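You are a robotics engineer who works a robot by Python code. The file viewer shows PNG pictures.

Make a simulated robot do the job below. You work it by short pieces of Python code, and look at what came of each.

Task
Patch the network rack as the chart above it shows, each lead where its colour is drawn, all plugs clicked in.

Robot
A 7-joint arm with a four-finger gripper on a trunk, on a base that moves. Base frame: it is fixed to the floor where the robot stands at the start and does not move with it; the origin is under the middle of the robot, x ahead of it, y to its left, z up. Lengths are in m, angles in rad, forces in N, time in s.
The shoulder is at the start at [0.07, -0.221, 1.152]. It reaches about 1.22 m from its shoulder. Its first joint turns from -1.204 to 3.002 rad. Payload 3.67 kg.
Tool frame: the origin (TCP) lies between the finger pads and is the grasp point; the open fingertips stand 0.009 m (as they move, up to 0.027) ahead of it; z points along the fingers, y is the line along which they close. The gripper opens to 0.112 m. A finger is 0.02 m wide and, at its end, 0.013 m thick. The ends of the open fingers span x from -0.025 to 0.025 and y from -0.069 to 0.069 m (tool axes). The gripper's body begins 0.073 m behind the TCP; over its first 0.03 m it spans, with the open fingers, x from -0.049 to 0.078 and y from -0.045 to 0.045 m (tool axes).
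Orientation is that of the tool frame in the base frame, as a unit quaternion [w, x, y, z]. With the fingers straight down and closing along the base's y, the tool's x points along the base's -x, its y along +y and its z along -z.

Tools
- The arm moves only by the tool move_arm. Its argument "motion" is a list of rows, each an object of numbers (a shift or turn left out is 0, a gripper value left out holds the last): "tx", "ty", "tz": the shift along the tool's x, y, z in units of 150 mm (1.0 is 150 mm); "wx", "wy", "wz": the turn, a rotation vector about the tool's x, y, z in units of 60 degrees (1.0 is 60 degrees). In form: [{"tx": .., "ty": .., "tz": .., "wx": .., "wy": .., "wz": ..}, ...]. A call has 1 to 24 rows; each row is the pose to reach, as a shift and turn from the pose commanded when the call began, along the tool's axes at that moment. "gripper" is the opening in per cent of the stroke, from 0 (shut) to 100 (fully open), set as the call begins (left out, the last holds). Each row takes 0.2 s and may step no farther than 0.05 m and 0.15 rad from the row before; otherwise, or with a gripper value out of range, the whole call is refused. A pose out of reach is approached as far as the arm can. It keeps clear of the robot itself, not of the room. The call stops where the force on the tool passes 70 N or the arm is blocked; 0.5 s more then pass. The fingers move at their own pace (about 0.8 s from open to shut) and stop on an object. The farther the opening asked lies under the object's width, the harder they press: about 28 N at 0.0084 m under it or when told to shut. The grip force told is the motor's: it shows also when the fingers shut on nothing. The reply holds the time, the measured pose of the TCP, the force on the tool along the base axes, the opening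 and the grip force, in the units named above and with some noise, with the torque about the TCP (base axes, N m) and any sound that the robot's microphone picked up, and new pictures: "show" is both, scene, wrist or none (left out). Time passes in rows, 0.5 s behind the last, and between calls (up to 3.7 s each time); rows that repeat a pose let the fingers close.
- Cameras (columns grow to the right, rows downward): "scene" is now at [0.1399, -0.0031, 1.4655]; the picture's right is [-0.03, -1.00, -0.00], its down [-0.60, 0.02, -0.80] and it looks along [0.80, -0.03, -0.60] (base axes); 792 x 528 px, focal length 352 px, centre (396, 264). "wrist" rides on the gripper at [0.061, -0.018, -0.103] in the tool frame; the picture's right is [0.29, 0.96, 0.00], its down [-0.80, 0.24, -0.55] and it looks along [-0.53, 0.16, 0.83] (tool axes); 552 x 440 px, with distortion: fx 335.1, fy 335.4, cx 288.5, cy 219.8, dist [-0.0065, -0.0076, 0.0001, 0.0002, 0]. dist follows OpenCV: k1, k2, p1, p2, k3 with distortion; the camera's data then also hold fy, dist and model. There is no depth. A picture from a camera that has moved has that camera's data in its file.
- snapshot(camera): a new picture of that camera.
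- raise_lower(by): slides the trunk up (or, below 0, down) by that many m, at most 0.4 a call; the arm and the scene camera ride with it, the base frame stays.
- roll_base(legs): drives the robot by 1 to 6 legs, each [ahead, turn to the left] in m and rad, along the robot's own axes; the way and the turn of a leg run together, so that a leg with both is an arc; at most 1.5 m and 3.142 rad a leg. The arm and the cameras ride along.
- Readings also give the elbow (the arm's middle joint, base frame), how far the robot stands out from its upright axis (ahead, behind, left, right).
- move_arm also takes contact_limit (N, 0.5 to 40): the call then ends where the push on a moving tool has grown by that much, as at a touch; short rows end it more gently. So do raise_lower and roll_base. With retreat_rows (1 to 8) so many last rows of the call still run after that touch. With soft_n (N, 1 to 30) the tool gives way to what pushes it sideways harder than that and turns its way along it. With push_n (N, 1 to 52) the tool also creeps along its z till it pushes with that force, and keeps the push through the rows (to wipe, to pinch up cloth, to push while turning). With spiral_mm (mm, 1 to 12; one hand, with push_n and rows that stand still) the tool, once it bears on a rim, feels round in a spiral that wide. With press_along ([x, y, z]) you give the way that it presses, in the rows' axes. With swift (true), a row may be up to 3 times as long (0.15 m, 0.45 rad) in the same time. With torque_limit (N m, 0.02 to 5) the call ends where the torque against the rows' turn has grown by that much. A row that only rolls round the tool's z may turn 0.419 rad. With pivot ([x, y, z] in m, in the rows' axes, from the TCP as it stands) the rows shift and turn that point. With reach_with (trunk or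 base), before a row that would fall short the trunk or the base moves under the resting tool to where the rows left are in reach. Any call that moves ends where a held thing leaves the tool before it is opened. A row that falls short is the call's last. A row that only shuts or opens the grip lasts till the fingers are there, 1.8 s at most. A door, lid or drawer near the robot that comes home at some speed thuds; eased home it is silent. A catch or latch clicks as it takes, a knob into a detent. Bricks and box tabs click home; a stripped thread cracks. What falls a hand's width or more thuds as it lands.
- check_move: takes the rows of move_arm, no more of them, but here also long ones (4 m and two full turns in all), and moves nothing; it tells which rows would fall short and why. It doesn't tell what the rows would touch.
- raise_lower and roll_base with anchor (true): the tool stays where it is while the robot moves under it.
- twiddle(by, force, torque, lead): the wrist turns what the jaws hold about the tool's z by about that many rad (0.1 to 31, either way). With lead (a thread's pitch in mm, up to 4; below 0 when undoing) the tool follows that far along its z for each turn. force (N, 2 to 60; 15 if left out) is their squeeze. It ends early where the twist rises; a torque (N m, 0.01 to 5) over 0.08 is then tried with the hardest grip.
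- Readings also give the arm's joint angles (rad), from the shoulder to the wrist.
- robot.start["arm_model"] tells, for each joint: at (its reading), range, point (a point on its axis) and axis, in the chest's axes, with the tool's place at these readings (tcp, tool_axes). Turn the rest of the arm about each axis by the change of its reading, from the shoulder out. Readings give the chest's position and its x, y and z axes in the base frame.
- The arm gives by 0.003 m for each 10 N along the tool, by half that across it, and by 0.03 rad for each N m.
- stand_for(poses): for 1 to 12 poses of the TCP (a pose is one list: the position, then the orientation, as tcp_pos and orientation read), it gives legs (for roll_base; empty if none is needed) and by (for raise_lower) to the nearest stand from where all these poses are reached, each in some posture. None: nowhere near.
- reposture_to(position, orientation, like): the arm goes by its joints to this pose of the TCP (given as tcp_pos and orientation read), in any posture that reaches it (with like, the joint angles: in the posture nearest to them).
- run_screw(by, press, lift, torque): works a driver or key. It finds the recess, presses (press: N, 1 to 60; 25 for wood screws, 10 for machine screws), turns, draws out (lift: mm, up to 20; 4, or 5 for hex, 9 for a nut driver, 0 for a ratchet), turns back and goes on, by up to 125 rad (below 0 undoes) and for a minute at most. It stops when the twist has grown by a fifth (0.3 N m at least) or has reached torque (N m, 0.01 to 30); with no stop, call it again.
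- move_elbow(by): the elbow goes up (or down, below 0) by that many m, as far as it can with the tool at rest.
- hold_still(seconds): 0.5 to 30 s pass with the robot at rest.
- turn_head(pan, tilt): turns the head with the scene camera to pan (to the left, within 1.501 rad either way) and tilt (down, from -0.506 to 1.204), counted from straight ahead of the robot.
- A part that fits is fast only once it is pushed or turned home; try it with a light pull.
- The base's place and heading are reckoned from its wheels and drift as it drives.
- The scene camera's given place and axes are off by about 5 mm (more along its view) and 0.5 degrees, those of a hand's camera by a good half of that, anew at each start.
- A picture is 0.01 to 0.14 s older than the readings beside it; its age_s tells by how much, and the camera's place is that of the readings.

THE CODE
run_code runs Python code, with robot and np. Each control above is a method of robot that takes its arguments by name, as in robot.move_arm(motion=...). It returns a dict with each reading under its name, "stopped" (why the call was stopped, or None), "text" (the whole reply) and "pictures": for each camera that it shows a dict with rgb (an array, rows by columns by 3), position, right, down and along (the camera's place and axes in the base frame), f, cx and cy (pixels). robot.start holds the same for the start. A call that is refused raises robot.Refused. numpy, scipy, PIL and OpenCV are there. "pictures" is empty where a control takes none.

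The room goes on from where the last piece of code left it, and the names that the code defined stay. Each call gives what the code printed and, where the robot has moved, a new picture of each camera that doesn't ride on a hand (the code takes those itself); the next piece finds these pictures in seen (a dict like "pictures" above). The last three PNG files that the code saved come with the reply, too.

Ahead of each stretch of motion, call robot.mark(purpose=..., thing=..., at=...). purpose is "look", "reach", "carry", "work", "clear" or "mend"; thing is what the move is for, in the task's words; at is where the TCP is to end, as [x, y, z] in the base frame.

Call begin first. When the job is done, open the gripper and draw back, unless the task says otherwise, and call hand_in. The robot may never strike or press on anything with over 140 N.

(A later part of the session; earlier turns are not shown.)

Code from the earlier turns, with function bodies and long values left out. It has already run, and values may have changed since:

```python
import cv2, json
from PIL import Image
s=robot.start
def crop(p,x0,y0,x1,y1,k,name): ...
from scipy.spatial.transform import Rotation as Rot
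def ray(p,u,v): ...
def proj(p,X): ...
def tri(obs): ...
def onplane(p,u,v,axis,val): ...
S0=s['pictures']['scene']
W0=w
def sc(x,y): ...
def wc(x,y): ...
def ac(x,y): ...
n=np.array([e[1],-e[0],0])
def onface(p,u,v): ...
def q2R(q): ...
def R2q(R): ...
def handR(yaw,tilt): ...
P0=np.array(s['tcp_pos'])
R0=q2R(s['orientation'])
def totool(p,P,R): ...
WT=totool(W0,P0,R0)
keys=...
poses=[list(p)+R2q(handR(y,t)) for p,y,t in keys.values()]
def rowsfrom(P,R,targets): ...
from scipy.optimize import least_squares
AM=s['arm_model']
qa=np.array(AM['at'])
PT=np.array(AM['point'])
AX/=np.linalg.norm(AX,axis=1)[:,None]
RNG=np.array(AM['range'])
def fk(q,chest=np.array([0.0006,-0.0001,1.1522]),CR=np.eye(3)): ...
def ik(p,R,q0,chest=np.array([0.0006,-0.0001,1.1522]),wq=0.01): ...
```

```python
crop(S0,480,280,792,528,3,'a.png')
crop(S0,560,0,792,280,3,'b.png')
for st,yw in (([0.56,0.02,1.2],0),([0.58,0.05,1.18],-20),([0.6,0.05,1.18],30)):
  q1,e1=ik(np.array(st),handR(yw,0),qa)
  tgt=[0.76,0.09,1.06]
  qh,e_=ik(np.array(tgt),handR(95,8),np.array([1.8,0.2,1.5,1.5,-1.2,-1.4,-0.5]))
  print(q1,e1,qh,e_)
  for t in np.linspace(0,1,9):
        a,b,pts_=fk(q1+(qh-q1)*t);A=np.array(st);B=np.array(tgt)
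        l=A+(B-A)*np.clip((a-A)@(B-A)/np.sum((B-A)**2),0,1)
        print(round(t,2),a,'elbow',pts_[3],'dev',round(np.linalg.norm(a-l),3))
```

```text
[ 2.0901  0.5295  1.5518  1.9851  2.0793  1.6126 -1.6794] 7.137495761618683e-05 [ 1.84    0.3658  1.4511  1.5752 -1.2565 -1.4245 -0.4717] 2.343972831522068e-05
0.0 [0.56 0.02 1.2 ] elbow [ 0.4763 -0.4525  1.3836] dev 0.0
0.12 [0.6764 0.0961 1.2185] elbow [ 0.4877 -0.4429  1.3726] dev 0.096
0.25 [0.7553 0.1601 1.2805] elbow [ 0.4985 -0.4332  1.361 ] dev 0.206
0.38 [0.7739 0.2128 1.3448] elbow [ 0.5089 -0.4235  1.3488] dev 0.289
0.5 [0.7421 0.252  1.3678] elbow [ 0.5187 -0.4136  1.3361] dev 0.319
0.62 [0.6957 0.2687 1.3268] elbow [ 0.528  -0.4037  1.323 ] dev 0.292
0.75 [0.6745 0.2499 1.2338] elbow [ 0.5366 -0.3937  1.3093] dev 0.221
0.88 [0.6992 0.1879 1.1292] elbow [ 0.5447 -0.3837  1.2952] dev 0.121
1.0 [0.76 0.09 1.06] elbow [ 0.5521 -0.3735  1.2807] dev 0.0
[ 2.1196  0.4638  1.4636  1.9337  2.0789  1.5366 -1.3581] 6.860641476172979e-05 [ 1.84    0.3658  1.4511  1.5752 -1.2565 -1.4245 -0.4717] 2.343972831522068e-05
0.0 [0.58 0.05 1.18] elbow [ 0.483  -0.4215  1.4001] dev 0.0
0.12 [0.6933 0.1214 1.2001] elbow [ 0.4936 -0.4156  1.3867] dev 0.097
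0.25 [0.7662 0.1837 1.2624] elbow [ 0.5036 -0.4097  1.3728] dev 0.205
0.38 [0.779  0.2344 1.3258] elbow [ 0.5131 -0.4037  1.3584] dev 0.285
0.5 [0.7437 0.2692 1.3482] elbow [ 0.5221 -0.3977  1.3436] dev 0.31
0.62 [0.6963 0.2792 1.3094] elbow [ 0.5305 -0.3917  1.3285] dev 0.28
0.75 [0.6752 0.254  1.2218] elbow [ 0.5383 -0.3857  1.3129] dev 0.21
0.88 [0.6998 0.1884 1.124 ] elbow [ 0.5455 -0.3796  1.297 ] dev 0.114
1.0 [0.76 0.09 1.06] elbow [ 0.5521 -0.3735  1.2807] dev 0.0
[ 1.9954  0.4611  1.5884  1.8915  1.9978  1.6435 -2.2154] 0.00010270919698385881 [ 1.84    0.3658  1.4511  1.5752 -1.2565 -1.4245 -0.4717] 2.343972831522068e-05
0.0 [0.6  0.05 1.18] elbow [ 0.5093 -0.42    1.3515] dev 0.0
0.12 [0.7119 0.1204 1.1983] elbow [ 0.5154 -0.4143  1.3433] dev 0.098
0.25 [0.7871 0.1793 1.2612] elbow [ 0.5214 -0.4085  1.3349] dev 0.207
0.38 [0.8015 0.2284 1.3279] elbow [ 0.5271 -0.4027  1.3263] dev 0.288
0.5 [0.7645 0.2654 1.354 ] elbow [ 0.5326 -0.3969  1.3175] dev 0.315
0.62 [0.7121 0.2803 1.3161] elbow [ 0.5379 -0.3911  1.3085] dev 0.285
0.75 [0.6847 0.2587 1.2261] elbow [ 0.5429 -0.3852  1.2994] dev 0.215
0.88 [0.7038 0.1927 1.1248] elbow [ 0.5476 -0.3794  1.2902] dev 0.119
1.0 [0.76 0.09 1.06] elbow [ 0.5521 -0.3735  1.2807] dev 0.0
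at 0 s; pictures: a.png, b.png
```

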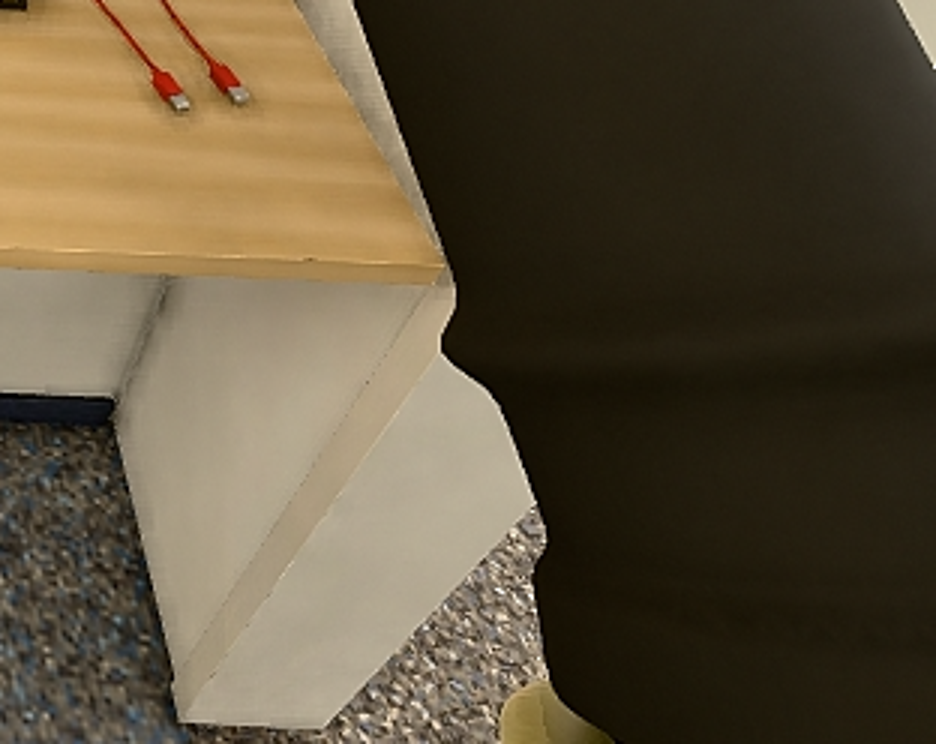

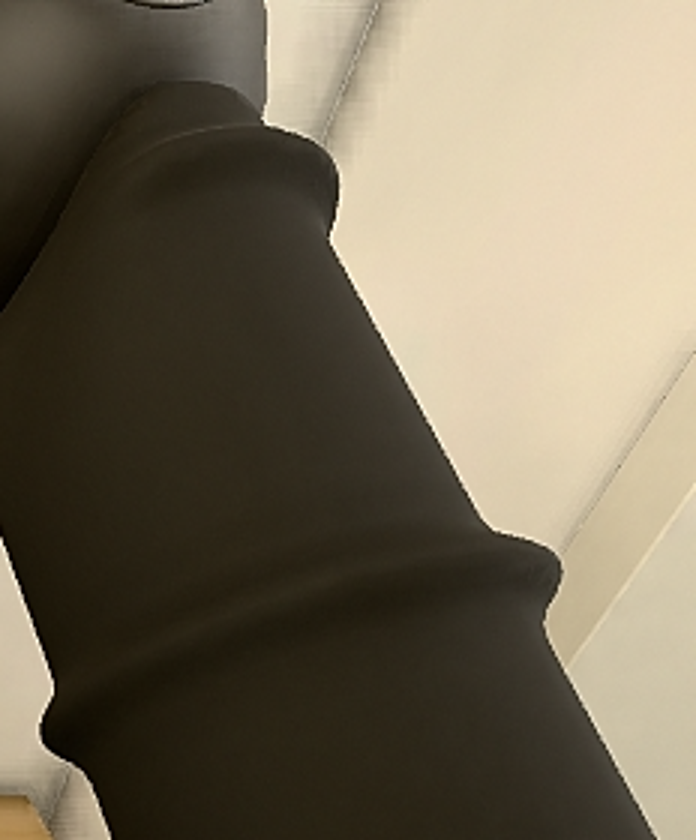

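```python
for uv in ((480+173/3,280+685/3),(480+180/3,280+720/3),(480+327/3,280+724/3)): print(onplane(S0,*uv,2,0))
print(proj(S0,[[0.56,-0.52,z] for z in (0.85,1.1,1.25,1.3)]))
CH0=np.array([0.0006,-0.0001,1.1522])
def swivel(pts):
    S,E,W=pts[1],pts[3],pts[5];a=(W-S)/np.linalg.norm(W-S)
    up=np.array([0,0,1.])-a[2]*a;up/=np.linalg.norm(up);out=np.cross(a,up)
    return np.degrees(np.arctan2((E-S)@up,(E-S)@out))
def iks(p,R,q0,sw,chest=CH0):
    def f(q):
        a,b,pts=fk(q,chest)
        return np.r_[(a-p)*3,Rot.from_matrix(b@R.T).as_rotvec(),0.1*np.radians(swivel(pts)-sw),0.001*(q-q0)]
    r=least_squares(f,np.clip(q0,RNG[:,0]+.03,RNG[:,1]-.03),bounds=(RNG[:,0]+.02,RNG[:,1]-.02))
    return r.x,np.linalg.norm(r.fun[:6])
e_l=np.array([-n[1],n[0],0])
def clear_stub(pts):
    C=np.array([0.548,-0.515,0])
    best=9
    for A,B,r_ in ((pts[1],pts[3],.07),(pts[3],pts[4],.065),(pts[4],pts[5],.055)):
        for t in np.linspace(0,1,15):
            X=A+(B-A)*t-C
            best=min(best,np.hypot(max(-(X@n),0),max(X@e_l,0))-r_)
    return best
print('start swivel',swivel(fk(qa)[2]))
for sw in (45,60,75):
    print('sw',sw)
    qq,_=iks(np.array(keys['NET2'][0]),handR(-4.7,8),np.array([1.7,0.2,1.0,1.3,-1.2,-1.1,1.0]),sw)
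    for k,(p,y,t) in keys.items():
        q1=qq.copy();dy=y+4.7
        if k=='r1': dy+=360
        q1[6]-=np.radians(dy)
        q,e_=iks(np.array(p),handR(y,t),q1,sw);pts_=fk(q)[2]
        print('  ',k,np.round(q,2),round(e_,3),np.round(pts_[3],2),round(swivel(pts_)),'clear',round(clear_stub(pts_),3))
```

```text
[ 0.6019 -0.529   0.    ]
[ 0.5665 -0.5246  0.    ]
[ 0.5568 -0.6952  0.    ]
[[641.3926 375.0416]
 [706.3681 281.2632]
 [764.9946 196.6483]
 [789.7904 160.8608]]
start swivel 23.954907459783293
sw 45
   g1 [ 1.99  0.1   0.84  1.44 -0.87 -0.91 -0.7 ] 0.0 [ 0.56 -0.25  1.34] 45 clear 0.2
   g2 [ 2.05  0.18  0.82  1.67 -0.93 -0.84 -0.78] 0.0 [ 0.54 -0.29  1.37] 45 clear 0.157
   b1 [ 2.08  0.36  0.72  1.66 -1.11 -1.08  2.79] 0.0 [ 0.52 -0.38  1.37] 45 clear 0.067
   b2 [ 2.12  0.38  0.72  1.81 -1.15 -1.04  2.9 ] 0.0 [ 0.5  -0.39  1.39] 45 clear 0.063
   r1 [ 2.17  0.67  0.51  1.62 -0.98 -1.09 -2.82] 0.0 [ 0.43 -0.53  1.36] 45 clear -0.045
   y2 [ 1.87 -0.18  0.88  1.02 -1.02 -1.09  1.1 ] 0.0 [ 0.56 -0.1   1.28] 45 clear 0.331
   NET2 [ 2.05  0.21  0.81  1.5  -1.11 -0.96  1.09] 0.0 [ 0.54 -0.31  1.37] 45 clear 0.14
   TEL2 [ 2.18  0.53  0.61  1.67 -1.14 -0.89  0.87] 0.0 [ 0.46 -0.47  1.39] 45 clear 0.017
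   SALES [ 2.09  0.13  0.87  1.34 -0.9  -1.15  0.98] 0.0 [ 0.53 -0.26  1.39] 45 clear 0.186
sw 60
   g1 [ 2.1  -0.03  0.63  1.44 -0.56 -0.79 -0.88] 0.0 [ 0.53 -0.19  1.39] 60 clear 0.259
   g2 [ 2.18  0.04  0.62  1.67 -0.62 -0.7  -0.98] 0.0 [ 0.51 -0.22  1.42] 60 clear 0.226
   b1 [ 2.19  0.21  0.51  1.66 -0.87 -0.91  2.66] 0.0 [ 0.51 -0.31  1.42] 60 clear 0.139
   b2 [ 2.24  0.21  0.51  1.81 -0.92 -0.86  2.77] 0.0 [ 0.49 -0.31  1.45] 60 clear 0.139
   r1 [ 2.26  0.5   0.27  1.62 -0.73 -0.95 -2.97] 0.0 [ 0.45 -0.46  1.42] 60 clear 0.005
   y2 [ 1.95 -0.27  0.67  1.02 -0.74 -0.98  1.  ] 0.0 [ 0.54 -0.06  1.31] 60 clear 0.363
   NET2 [ 2.16  0.08  0.59  1.5  -0.84 -0.81  0.96] 0.0 [ 0.52 -0.24  1.42] 60 clear 0.203
   TEL2 [ 2.28  0.37  0.38  1.67 -0.87 -0.72  0.72] 0.0 [ 0.47 -0.39  1.44] 60 clear 0.076
   SALES [ 2.19  0.01  0.65  1.34 -0.64 -1.03  0.84] 0.0 [ 0.51 -0.21  1.43] 60 clear 0.241
sw 75
   g1 [ 2.18 -0.17  0.44  1.44 -0.19 -0.72 -1.13] 0.0 [ 0.51 -0.12  1.42] 75 clear 0.325
   g2 [ 2.27 -0.12  0.44  1.67 -0.21 -0.62 -1.28] 0.0 [ 0.48 -0.14  1.46] 75 clear 0.307
   b1 [ 2.26  0.04  0.31  1.66 -0.57 -0.78  2.46] 0.0 [ 0.49 -0.23  1.46] 75 clear 0.222
   b2 [ 2.32  0.03  0.33  1.81 -0.61 -0.71  2.55] 0.0 [ 0.47 -0.23  1.48] 75 clear 0.228
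   r1 [ 2.26  0.48  0.25  1.62 -0.71 -0.93 -2.98] 0.005 [ 0.45 -0.45  1.42] 62 clear 0.011
   y2 [ 2.02 -0.38  0.46  1.02 -0.44 -0.91  0.86] 0.0 [ 0.51 -0.02  1.33] 75 clear 0.397
   NET2 [ 2.24 -0.07  0.39  1.5  -0.5  -0.69  0.75] 0.0 [ 0.5  -0.17  1.45] 75 clear 0.278
   TEL2 [ 2.33  0.19  0.19  1.67 -0.5  -0.59  0.47] 0.0 [ 0.47 -0.31  1.48] 75 clear 0.15
   SALES [ 2.28 -0.12  0.45  1.34 -0.34 -0.95  0.66] 0.0 [ 0.48 -0.14  1.46] 75 clear 0.307
at 0 s; pictures: none, as the robot has not moved
```

```python
def simflip(q1,qh):
    A=fk(q1)[0];B=fk(qh)[0];out=[]
    for t in np.linspace(0,1,21):
        a,b,pts_=fk(q1+(qh-q1)*t)
        l=A+(B-A)*np.clip((a-A)@(B-A)/np.sum((B-A)**2),0,1)
        out.append([np.linalg.norm(a-l),*a,clear_stub(pts_)])
    out=np.array(out);return 'dev %.3f'%out[:,0].max(),'max',out[:,1:4].max(0),'min',out[:,1:].min(0)
for tgt in ([0.76,0.09,1.03],[0.72,0.06,1.05]):
  qh,e_=iks(np.array(tgt),handR(95,8),np.array([2.1,0,0.6,1.5,-.5,-.8,-0.9]),65)
  print(tgt,qh,e_)
  for st,yw in (([0.56,0.02,1.10],0),([0.58,0.05,1.03],0),([0.5,0.05,1.0],20),([0.55,-0.05,1.05],30)):
    q1,e1=ik(np.array(st),handR(yw,0),qa)
    print('  ',st,np.round(q1,2),round(swivel(fk(q1)[2])),simflip(q1,qh))
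    q1,e1=iks(np.array(st),handR(yw,0),qa,60)
    print('     60',np.round(q1,2),round(swivel(fk(q1)[2])),simflip(q1,qh))
```

```text
[0.76, 0.09, 1.03] [ 2.3614  0.028   0.61    1.5888 -0.3987 -0.8703 -0.9659] 2.8379906518580153e-07
   [0.56, 0.02, 1.1] [ 2.02  0.54  1.45  2.08  1.96  1.48 -1.64] 15 ('dev 0.197', 'max', array([0.7768, 0.2577, 1.1456]), 'min', array([0.56  , 0.02  , 1.03  , 0.0112]))
     60 [ 2.64  0.23  0.75  2.08  2.5   0.92 -2.09] 60 ('dev 0.161', 'max', array([0.7828, 0.2023, 1.1586]), 'min', array([0.56  , 0.02  , 1.03  , 0.2134]))
   [0.58, 0.05, 1.03] [ 1.95  0.46  1.37  2.04  1.87  1.4  -1.62] 17 ('dev 0.182', 'max', array([0.7767, 0.2588, 1.1015]), 'min', array([0.58  , 0.05  , 1.0267, 0.0274]))
     60 [ 2.51  0.15  0.75  2.04  2.41  0.83 -2.01] 60 ('dev 0.145', 'max', array([0.7747, 0.214 , 1.1098]), 'min', array([0.58  , 0.05  , 1.03  , 0.2114]))
   [0.5, 0.05, 1.0] [ 1.92  0.46  1.39  2.22  1.81  1.37 -1.79] 16 ('dev 0.185', 'max', array([0.76  , 0.2658, 1.0705]), 'min', array([0.5   , 0.05  , 0.997 , 0.0254]))
     60 [ 2.53  0.15  0.79  2.22  2.31  0.74 -2.17] 60 ('dev 0.149', 'max', array([0.76  , 0.2216, 1.0855]), 'min', array([0.5   , 0.05  , 1.    , 0.2185]))
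   [0.55, -0.05, 1.05] [ 1.93  0.69  1.44  2.19  1.86  1.49 -2.19] 11 ('dev 0.160', 'max', array([0.7717, 0.2313, 1.1168]), 'min', array([ 0.55  , -0.05  ,  1.0297, -0.0001]))
     60 [ 2.64  0.3   0.62  2.19  2.41  0.82 -2.64] 60 ('dev 0.113', 'max', array([0.7698, 0.1709, 1.1225]), 'min', array([ 0.55  , -0.05  ,  1.03  ,  0.1936]))
[0.72, 0.06, 1.05] [ 2.4456  0.0847  0.6028  1.7195 -0.4055 -0.8423 -0.9539] 4.3113693425359264e-07
   [0.56, 0.02, 1.1] [ 2.02  0.54  1.45  2.08  1.96  1.48 -1.64] 15 ('dev 0.206', 'max', array([0.7541, 0.2404, 1.1569]), 'min', array([0.56  , 0.02  , 1.05  , 0.0112]))
     60 [ 2.64  0.23  0.75  2.08  2.5   0.92 -2.09] 60 ('dev 0.162', 'max', array([0.7611, 0.1818, 1.164 ]), 'min', array([0.56  , 0.02  , 1.05  , 0.2135]))
   [0.58, 0.05, 1.03] [ 1.95  0.46  1.37  2.04  1.87  1.4  -1.62] 17 ('dev 0.194', 'max', array([0.7556, 0.2425, 1.1146]), 'min', array([0.58  , 0.05  , 1.0281, 0.0274]))
     60 [ 2.51  0.15  0.75  2.04  2.41  0.83 -2.01] 60 ('dev 0.150', 'max', array([0.7544, 0.1934, 1.1177]), 'min', array([0.58  , 0.05  , 1.03  , 0.2114]))
   [0.5, 0.05, 1.0] [ 1.92  0.46  1.39  2.22  1.81  1.37 -1.79] 16 ('dev 0.193', 'max', array([0.72  , 0.2484, 1.0835]), 'min', array([0.5   , 0.05  , 0.9982, 0.0254]))
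     60 [ 2.53  0.15  0.79  2.22  2.31  0.74 -2.17] 60 ('dev 0.150', 'max', array([0.72  , 0.2008, 1.0934]), 'min', array([0.5   , 0.05  , 1.    , 0.2185]))
   [0.55, -0.05, 1.05] [ 1.93  0.69  1.44  2.19  1.86  1.49 -2.19] 11 ('dev 0.170', 'max', array([0.7477, 0.2153, 1.1304]), 'min', array([ 0.55 , -0.05 ,  1.048,  0.002]))
     60 [ 2.64  0.3   0.62  2.19  2.41  0.82 -2.64] 60 ('dev 0.114', 'max', array([0.7468, 0.1499, 1.1284]), 'min', array([ 0.55  , -0.05  ,  1.05  ,  0.1949]))
at 0 s; pictures: none, as the robot has not moved
```

```python
from scipy.spatial.transform import Slerp
from scipy.interpolate import CubicSpline, PchipInterpolator
ST={'P':P0.copy(),'R':R0.copy(),'r':s}
def upd(r,P=None,R=None):
    ST['r']=r
    Pm=np.array(r['tcp_pos']);Rm=q2R(r['orientation'])
    if P is None or r['stopped'] or np.linalg.norm(P-Pm)>0.006: ST['P'],ST['R']=Pm,Rm
    else: ST['P'],ST['R']=np.array(P),R
def brief(r):
    q=np.array(r['joint angles']);pts=fk(q,np.array(r['chest position']))[2]
    Rm=q2R(r['orientation']);f=-Rm[:,0]
    print('t',r['time'],'stop',r['stopped'],'tcp',r['tcp_pos'],'yaw %.1f tilt %.1f'%(np.degrees(np.arctan2(f[1],f[0])),np.degrees(np.arcsin(f[2]))),'F',r['ft_force'],'T',r['wrist_torque'],'open',r['opening'],'grip',r['grasp_force'])
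    print('   q',q,'elbow',r['elbow'],'sw %.0f clear %.3f'%(swivel(pts),clear_stub(pts)),'chest',r['chest position'],{k:v for k,v in r.items() if k not in s})
def plan(way,step=0.04,rstep=0.13,nmin=2):
    # way: list of (pos,yaw,tilt), first is the present pose; smooth, eased
    W=np.array([np.r_[p,y,t] for p,y,t in way])
    d=[max(np.linalg.norm(b[:3]-a[:3])/step,np.radians(np.linalg.norm(b[3:]-a[3:]))/rstep,1e-3) for a,b in zip(W,W[1:])]
    u=np.r_[0,np.cumsum(d)];C=PchipInterpolator(u,W) if len(W)>2 else (lambda x:W[0]+np.outer(x/u[-1],W[1]-W[0]))
    uu=np.linspace(0,u[-1],600);D=C(uu);dd=np.diff(D,axis=0)
    c=np.r_[0,np.cumsum(np.maximum(np.linalg.norm(dd[:,:3],axis=1)/step,np.radians(np.linalg.norm(dd[:,3:],axis=1))/rstep)+1e-9)]
    N=max(nmin,int(np.ceil(c[-1]+1.0)))
    wts=np.minimum(np.minimum(np.arange(1,N+1)*.6,np.arange(N,0,-1)*.45),1.0)
    while wts.sum()<c[-1]:
        N+=1;wts=np.minimum(np.minimum(np.arange(1,N+1)*.6,np.arange(N,0,-1)*.45),1.0)
    cc=np.cumsum(wts)/wts.sum()*c[-1]
    return [(x[:3],handR(x[3],x[4])) for x in C(np.interp(cc,c,uu))]
def cur(near=0):
    f=-ST['R'][:,0];y=np.degrees(np.arctan2(f[1],f[0]));y+=360*round((near-y)/360)
    return (ST['P'].copy(),y,np.degrees(np.arcsin(f[2])))
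def run(T,show=None,**kw):
    r=None
    while T:
        part,T=T[:24],T[24:]
        k=dict(kw)
        if show and not T:k['show']=show
        r=robot.move_arm(motion=rowsfrom(ST['P'],ST['R'],part),**k)
        upd(r,*part[-1]);kw.pop('gripper',None)
        if r['stopped']:break
    brief(r);return r
def go(way,near=0,step=0.04,rstep=0.13,**kw):
    return run(plan([cur(near)]+way,step,rstep),**kw)
robot.mark(purpose='reach',thing='green lead',at=[0.80,0.125,0.885])
r=go([(np.array([0.55,0.08,1.05]),15,0)],gripper=42,show='wrist')
W1=r['pictures']['wrist'];Image.fromarray(W1['rgb']).resize((1104,880),Image.BICUBIC).save('a.png')
```

```text
t 2.3 stop None tcp [0.5501, 0.0803, 1.0499] yaw 15.1 tilt -0.2 F [-0.9, -0.3, -0.4] T [-0.01, 0.0, -0.02] open 0.0467 grip 0.1
   q [ 1.943  0.415  1.442  2.058  1.885  1.438 -1.806] elbow [0.5277, -0.3965, 1.3258] sw 15 clear 0.049 chest [0.0007, -0.0002, 1.1522] {"joints allow a turn about the tool's z of": [5.585, -1.222]}
at 2 s; pictures: scene, a.png
```

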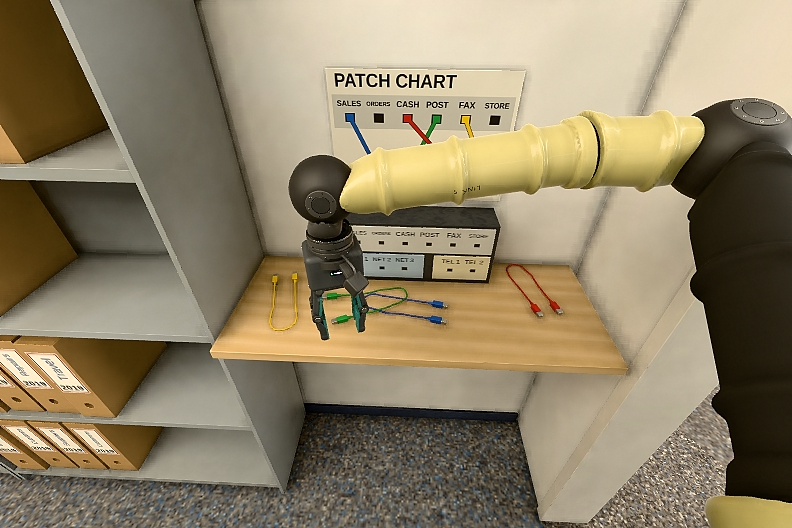

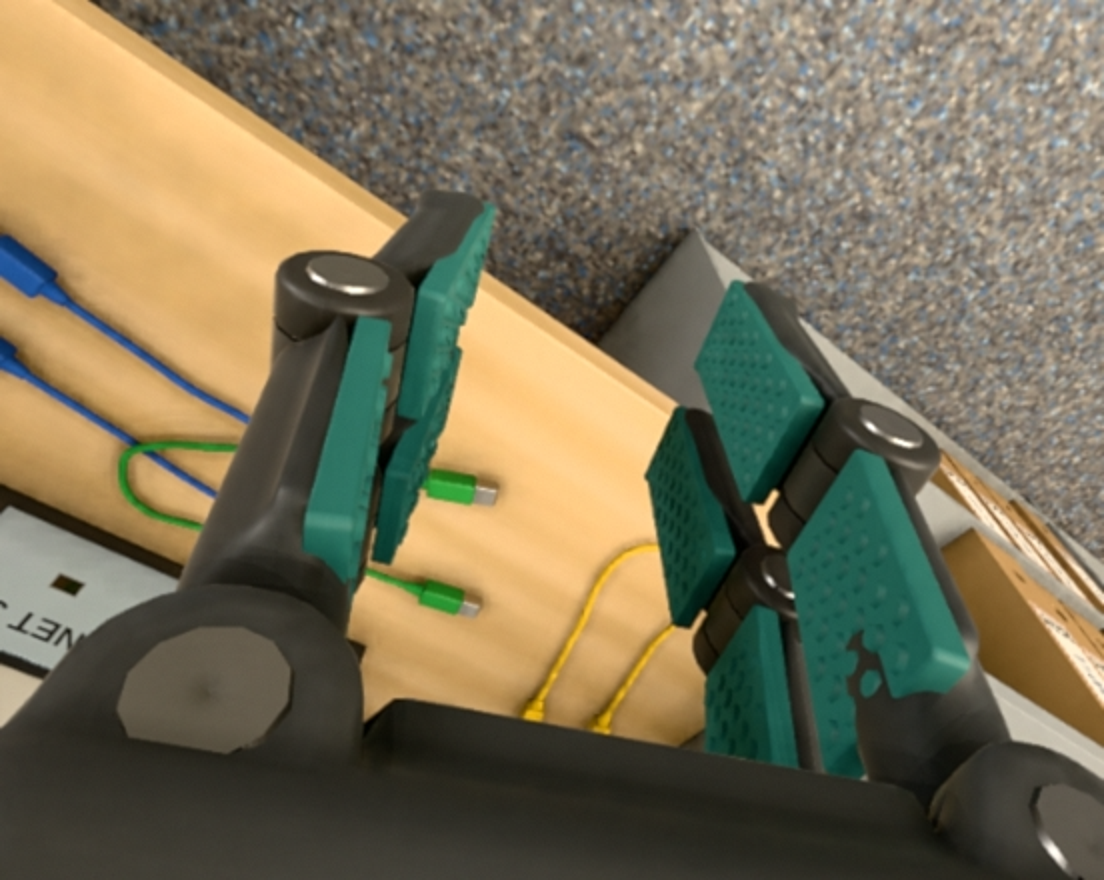

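```python
S1=seen['scene']
crop(W1,170,220,270,320,10,'a.png')
crop(S0,310,280,460,335,8,'b.png')
q1=np.array(r['joint angles'])
tgt=np.array([0.785,0.095,0.99])
qh,e_=iks(tgt,handR(95,8),np.array([2.1,0,0.6,1.5,-.5,-.8,-0.9]),62)
print(qh,e_,simflip(q1,qh))
print(tri([(S0,*ac(328,424)),(W1,441/2-.5,597/2-.5)]),tri([(S0,*ac(370,516)),(W1,451/2-.5,487/2-.5)]),tri([(S0,*ac(618,314)),(W1,67/2-.5,585/2-.5)]))
```

```text
[ 2.2656  0.0298  0.6305  1.5243 -0.4736 -0.8661 -0.9389] 1.44021667107035e-07 ('dev 0.210', 'max', array([0.785 , 0.2836, 1.0935]), 'min', array([0.5499, 0.0799, 0.99  , 0.0486]))
(array([0.8235, 0.1411, 0.8486]), [0.0014453402402309946, 0.0014453402402309357]) (array([0.7187, 0.1023, 0.8721]), [0.0007647098136181927, 0.0007647098136181926]) (array([ 0.8587, -0.0484,  0.9069]), [0.001304037741870354, 0.001304037741870451])
at 2 s; pictures: a.png, b.png
```

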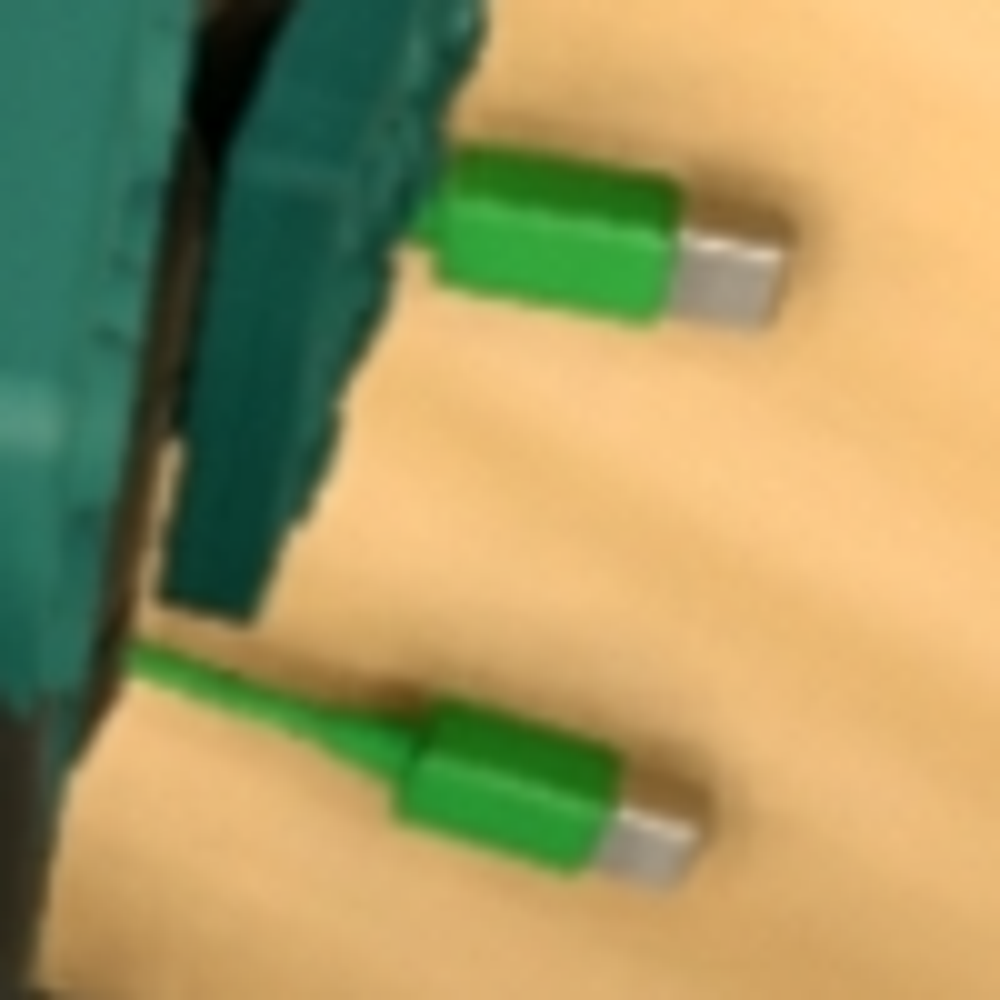

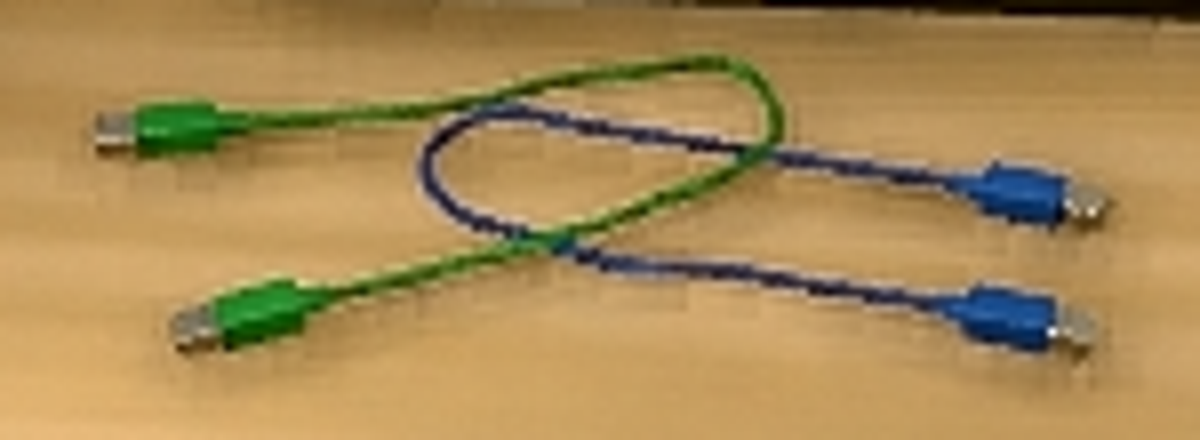

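```python
for sw in (62,70,76):
    qh,e_=iks(tgt,handR(95,8),np.array([2.1,0,0.6,1.5,-.5,-.8,-0.9]),sw);print(sw,qh,simflip(q1,qh))
qh,e_=iks(tgt,handR(95,8),np.array([2.1,0,0.6,1.5,-.5,-.8,-0.9]),70)
try:
    r=robot.reposture_to(position=tgt.tolist(),orientation=R2q(handR(95,8)),like=qh.tolist())
    upd(r,tgt,handR(95,8));brief(r)
    def wshot(name='a.png'):
        p=robot.snapshot(camera='wrist')['pictures']['wrist'];p['P']=np.array(ST['r']['tcp_pos']);p['R']=q2R(ST['r']['orientation'])
        if name: Image.fromarray(p['rgb']).resize((1104,880),Image.BICUBIC).save(name)
        return p
    W2=wshot()
except robot.Refused as ex: print('refused',ex)
```

```text
62 [ 2.2656  0.0298  0.6305  1.5243 -0.4736 -0.8661 -0.9389] ('dev 0.210', 'max', array([0.785 , 0.2836, 1.0935]), 'min', array([0.5499, 0.0799, 0.99  , 0.0486]))
70 [ 2.3162 -0.0478  0.5266  1.5243 -0.2941 -0.8287 -1.0625] ('dev 0.196', 'max', array([0.785 , 0.2784, 1.0673]), 'min', array([0.5499, 0.0799, 0.9883, 0.0486]))
76 [ 2.349  -0.1092  0.4509  1.5244 -0.1528 -0.812  -1.1624] ('dev 0.186', 'max', array([0.785 , 0.2739, 1.0521]), 'min', array([0.5499, 0.0799, 0.9854, 0.0486]))
t 6.7 stop None tcp [0.7846, 0.0949, 0.9898] yaw 94.9 tilt 8.1 F [-0.3, 0.1, 0.4] T [0.02, 0.01, -0.03] open 0.0467 grip 0.1
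   q [ 2.316 -0.047  0.525  1.522 -0.286 -0.831 -1.066] elbow [0.4735, -0.1804, 1.4791] sw 70 clear 0.275 chest [0.0006, -0.0001, 1.1521] {}
at 7 s; pictures: scene, a.png
```

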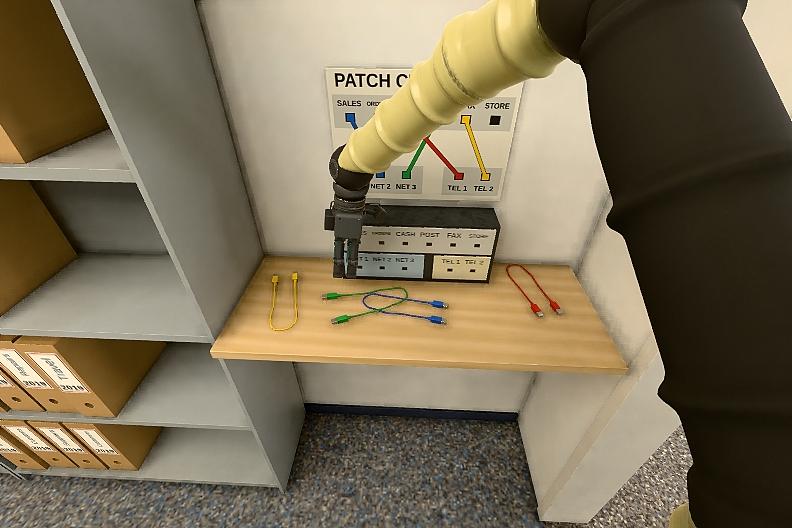

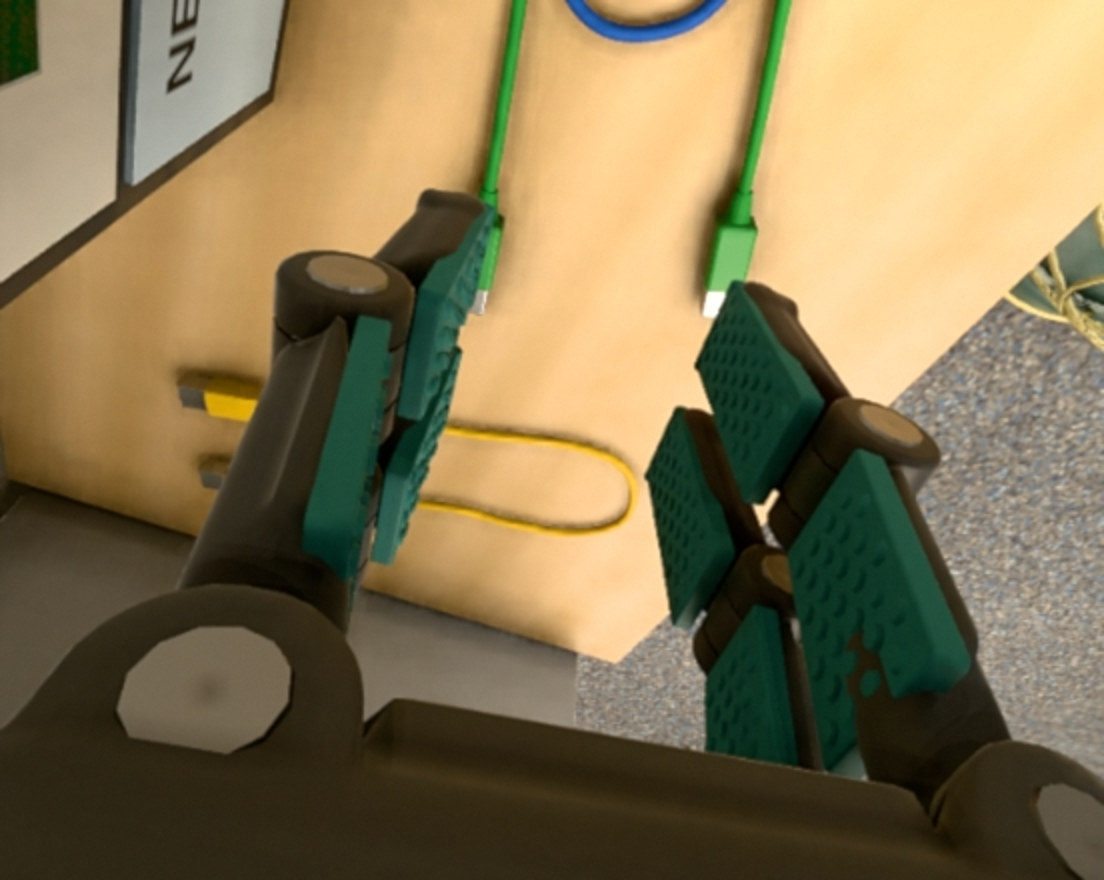

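```python
S2=seen['scene']
crop(W2,325,85,405,170,12,'a.png')
crop(W2,210,80,290,170,12,'b.png')
crop(S2,305,140,405,295,7,'c.png')
for p_ in (W1,W2):
    if 'P' not in p_: p_['P']=np.array([0.5501, 0.0803, 1.0499]);p_['R']=handR(15.1,-.2)
    t_=totool(p_,p_['P'],p_['R']);print(t_['position'],t_['along'],t_['right'])
```

```text
[ 0.0602 -0.0211 -0.105 ] [-0.5329  0.1586  0.8311] [0.2883 0.9576 0.0021]
[ 0.0627 -0.0186 -0.1032] [-0.5317  0.1584  0.8319] [0.2869 0.9579 0.0009]
at 7 s; pictures: a.png, b.png, c.png
```

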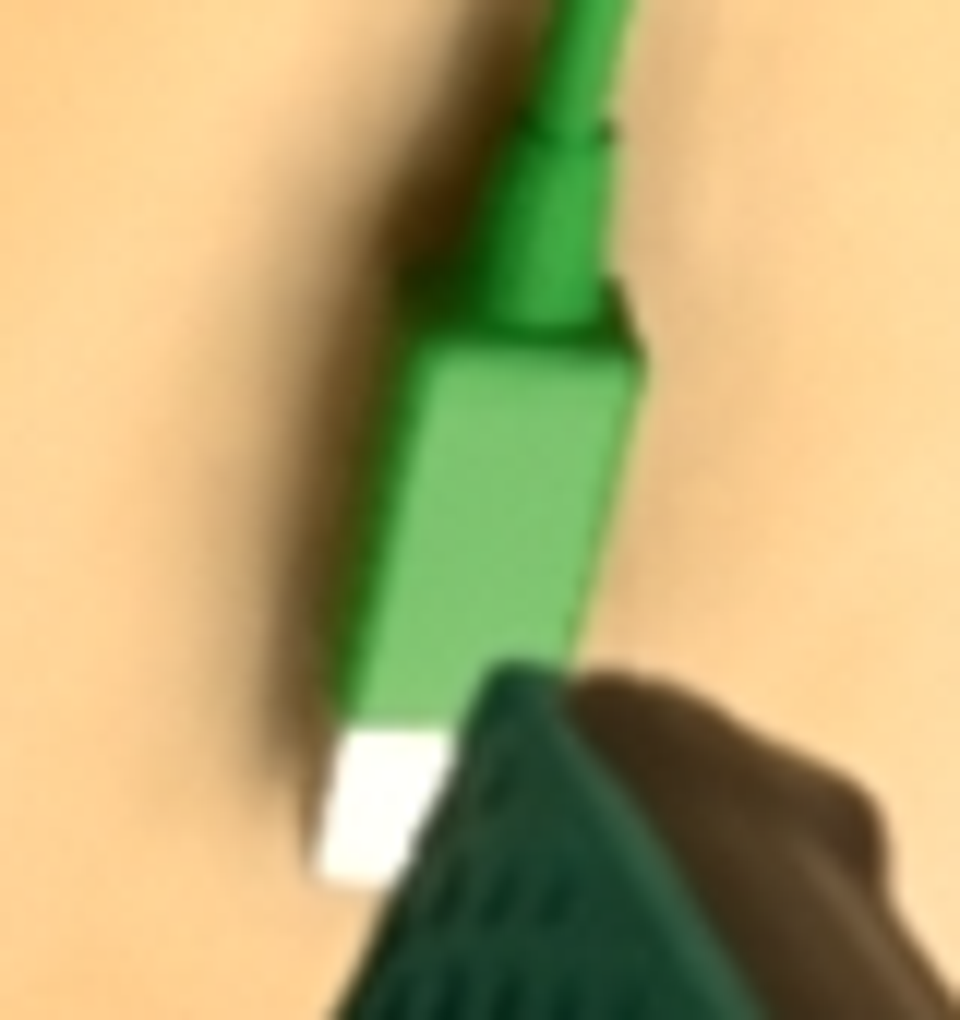

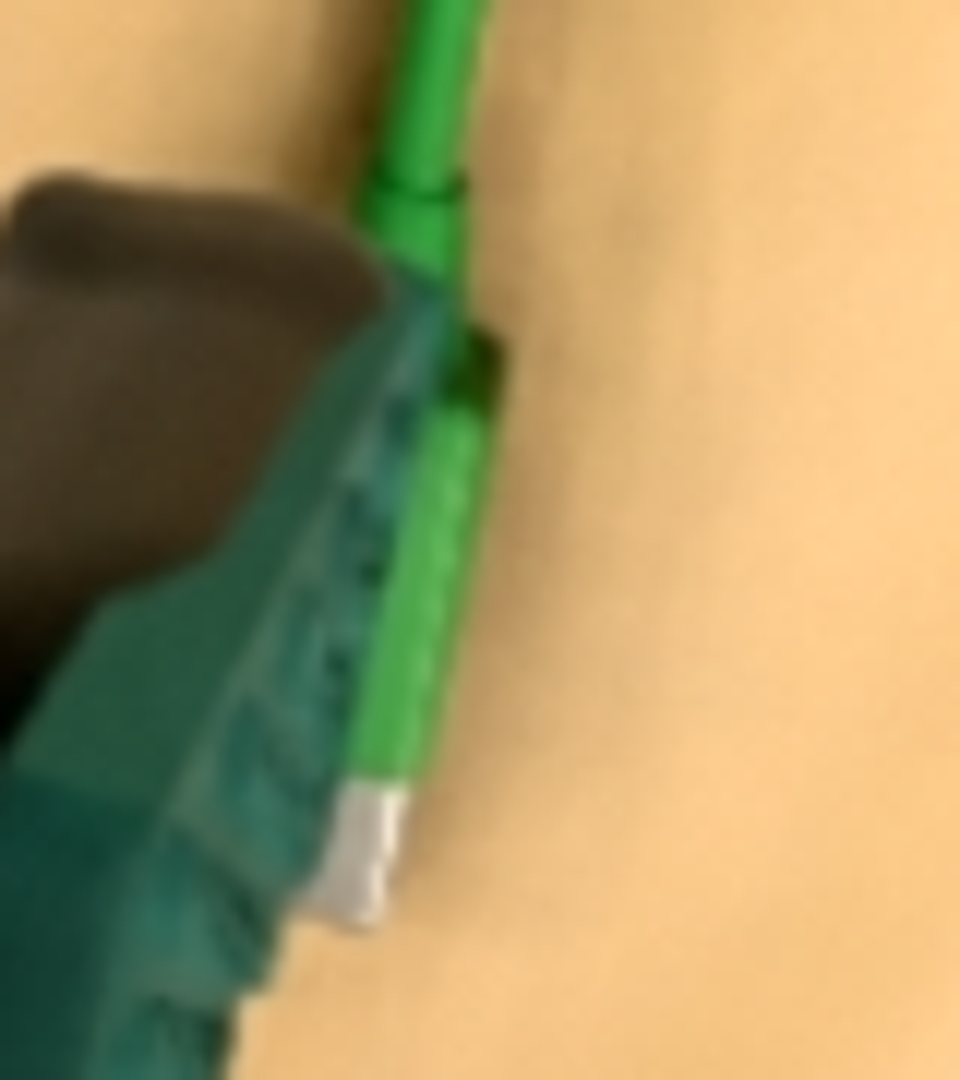

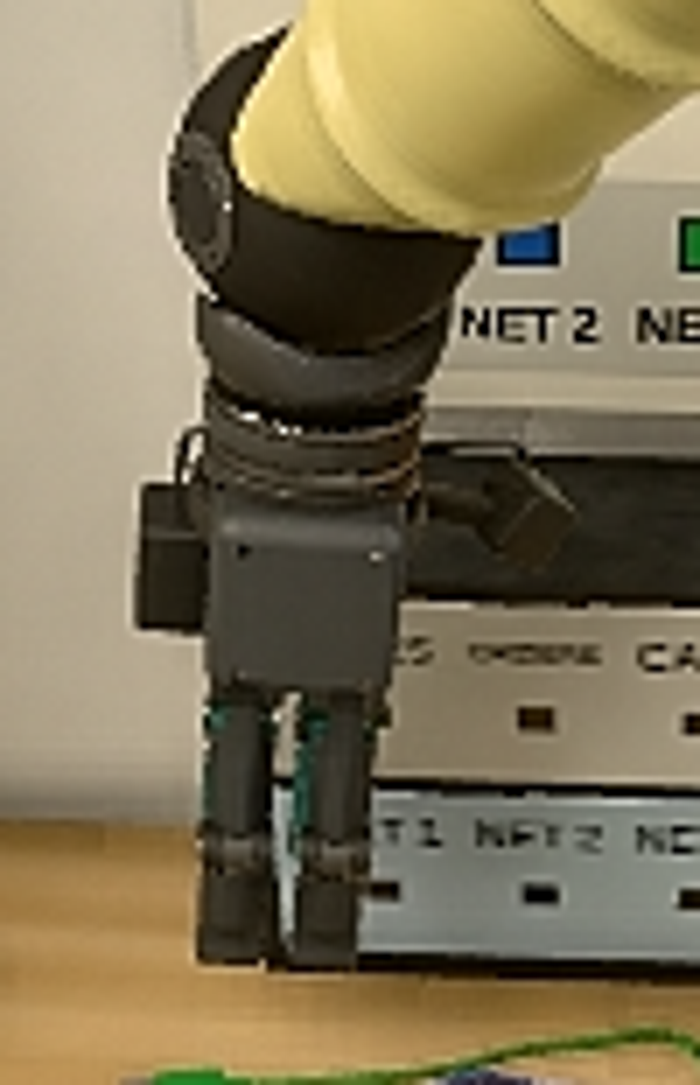

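```python
def gcrop(p,x0,y0,x1,y1,k,name=None,grid=10,pts=None,lines=None,gamma=1):
    im=p['rgb'][y0:y1,x0:x1]
    if gamma!=1: im=(255*(im/255.)**gamma).astype(np.uint8)
    im=cv2.resize(im,None,fx=k,fy=k,interpolation=cv2.INTER_CUBIC)
    T=lambda u,v:(int(round((u-x0+.5)*k-.5)),int(round((v-y0+.5)*k-.5)))
    if grid:
        for u in range(-(-x0//grid)*grid,x1,grid):
            cv2.line(im,(T(u,0)[0],0),(T(u,0)[0],8),(255,0,255),1);cv2.putText(im,str(u),(T(u,0)[0]-12,20),0,.38,(255,0,255),1)
        for v in range(-(-y0//grid)*grid,y1,grid):
            cv2.line(im,(0,T(0,v)[1]),(8,T(0,v)[1]),(255,0,255),1);cv2.putText(im,str(v),(10,T(0,v)[1]+4),0,.38,(255,0,255),1)
    for L,c in (lines or []):
        for a,b in zip(L,L[1:]): cv2.line(im,T(*a),T(*b),c,1,cv2.LINE_AA)
    for u,v in (pts if pts is not None else []): cv2.circle(im,T(u,v),3,(255,0,0),1)
    if name: Image.fromarray(im).save(name)
    return im
gcrop(W2,170,85,430,325,4,'a.png',20,gamma=.7)
gcrop(W0,10,70,160,240,6,'b.png',20,gamma=.7)
gcrop(W0,385,170,552,385,5,'c.png',20,gamma=.7)
ST2=totool(S2,W2['P'],W2['R'])
for nme,(x,y,yy) in dict(boxlow=(135,630,.02),boxhigh=(140,485,.02),bodylowfront=(210,680,.045),bodylowrear=(390,680,.045),tipfront=(198,963,.036),tiprear=(355,967,.036),ring=(203,400,0),cam=(578,515,-.018)).items():
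    print(nme,onplane(ST2,305+x/7-.5,140+y/7-.5,1,yy))
```

```text
boxlow [-0.0445  0.02   -0.092 ]
boxhigh [-0.0441  0.02   -0.1396]
bodylowfront [-0.0224  0.045  -0.092 ]
bodylowrear [ 0.0288  0.045  -0.0954]
tipfront [-0.0221  0.036   0.0192]
tiprear [0.0272 0.036  0.0186]
ring [-0.0277  0.     -0.1575]
cam [ 0.0872 -0.018  -0.1195]
at 7 s; pictures: a.png, b.png, c.png
```

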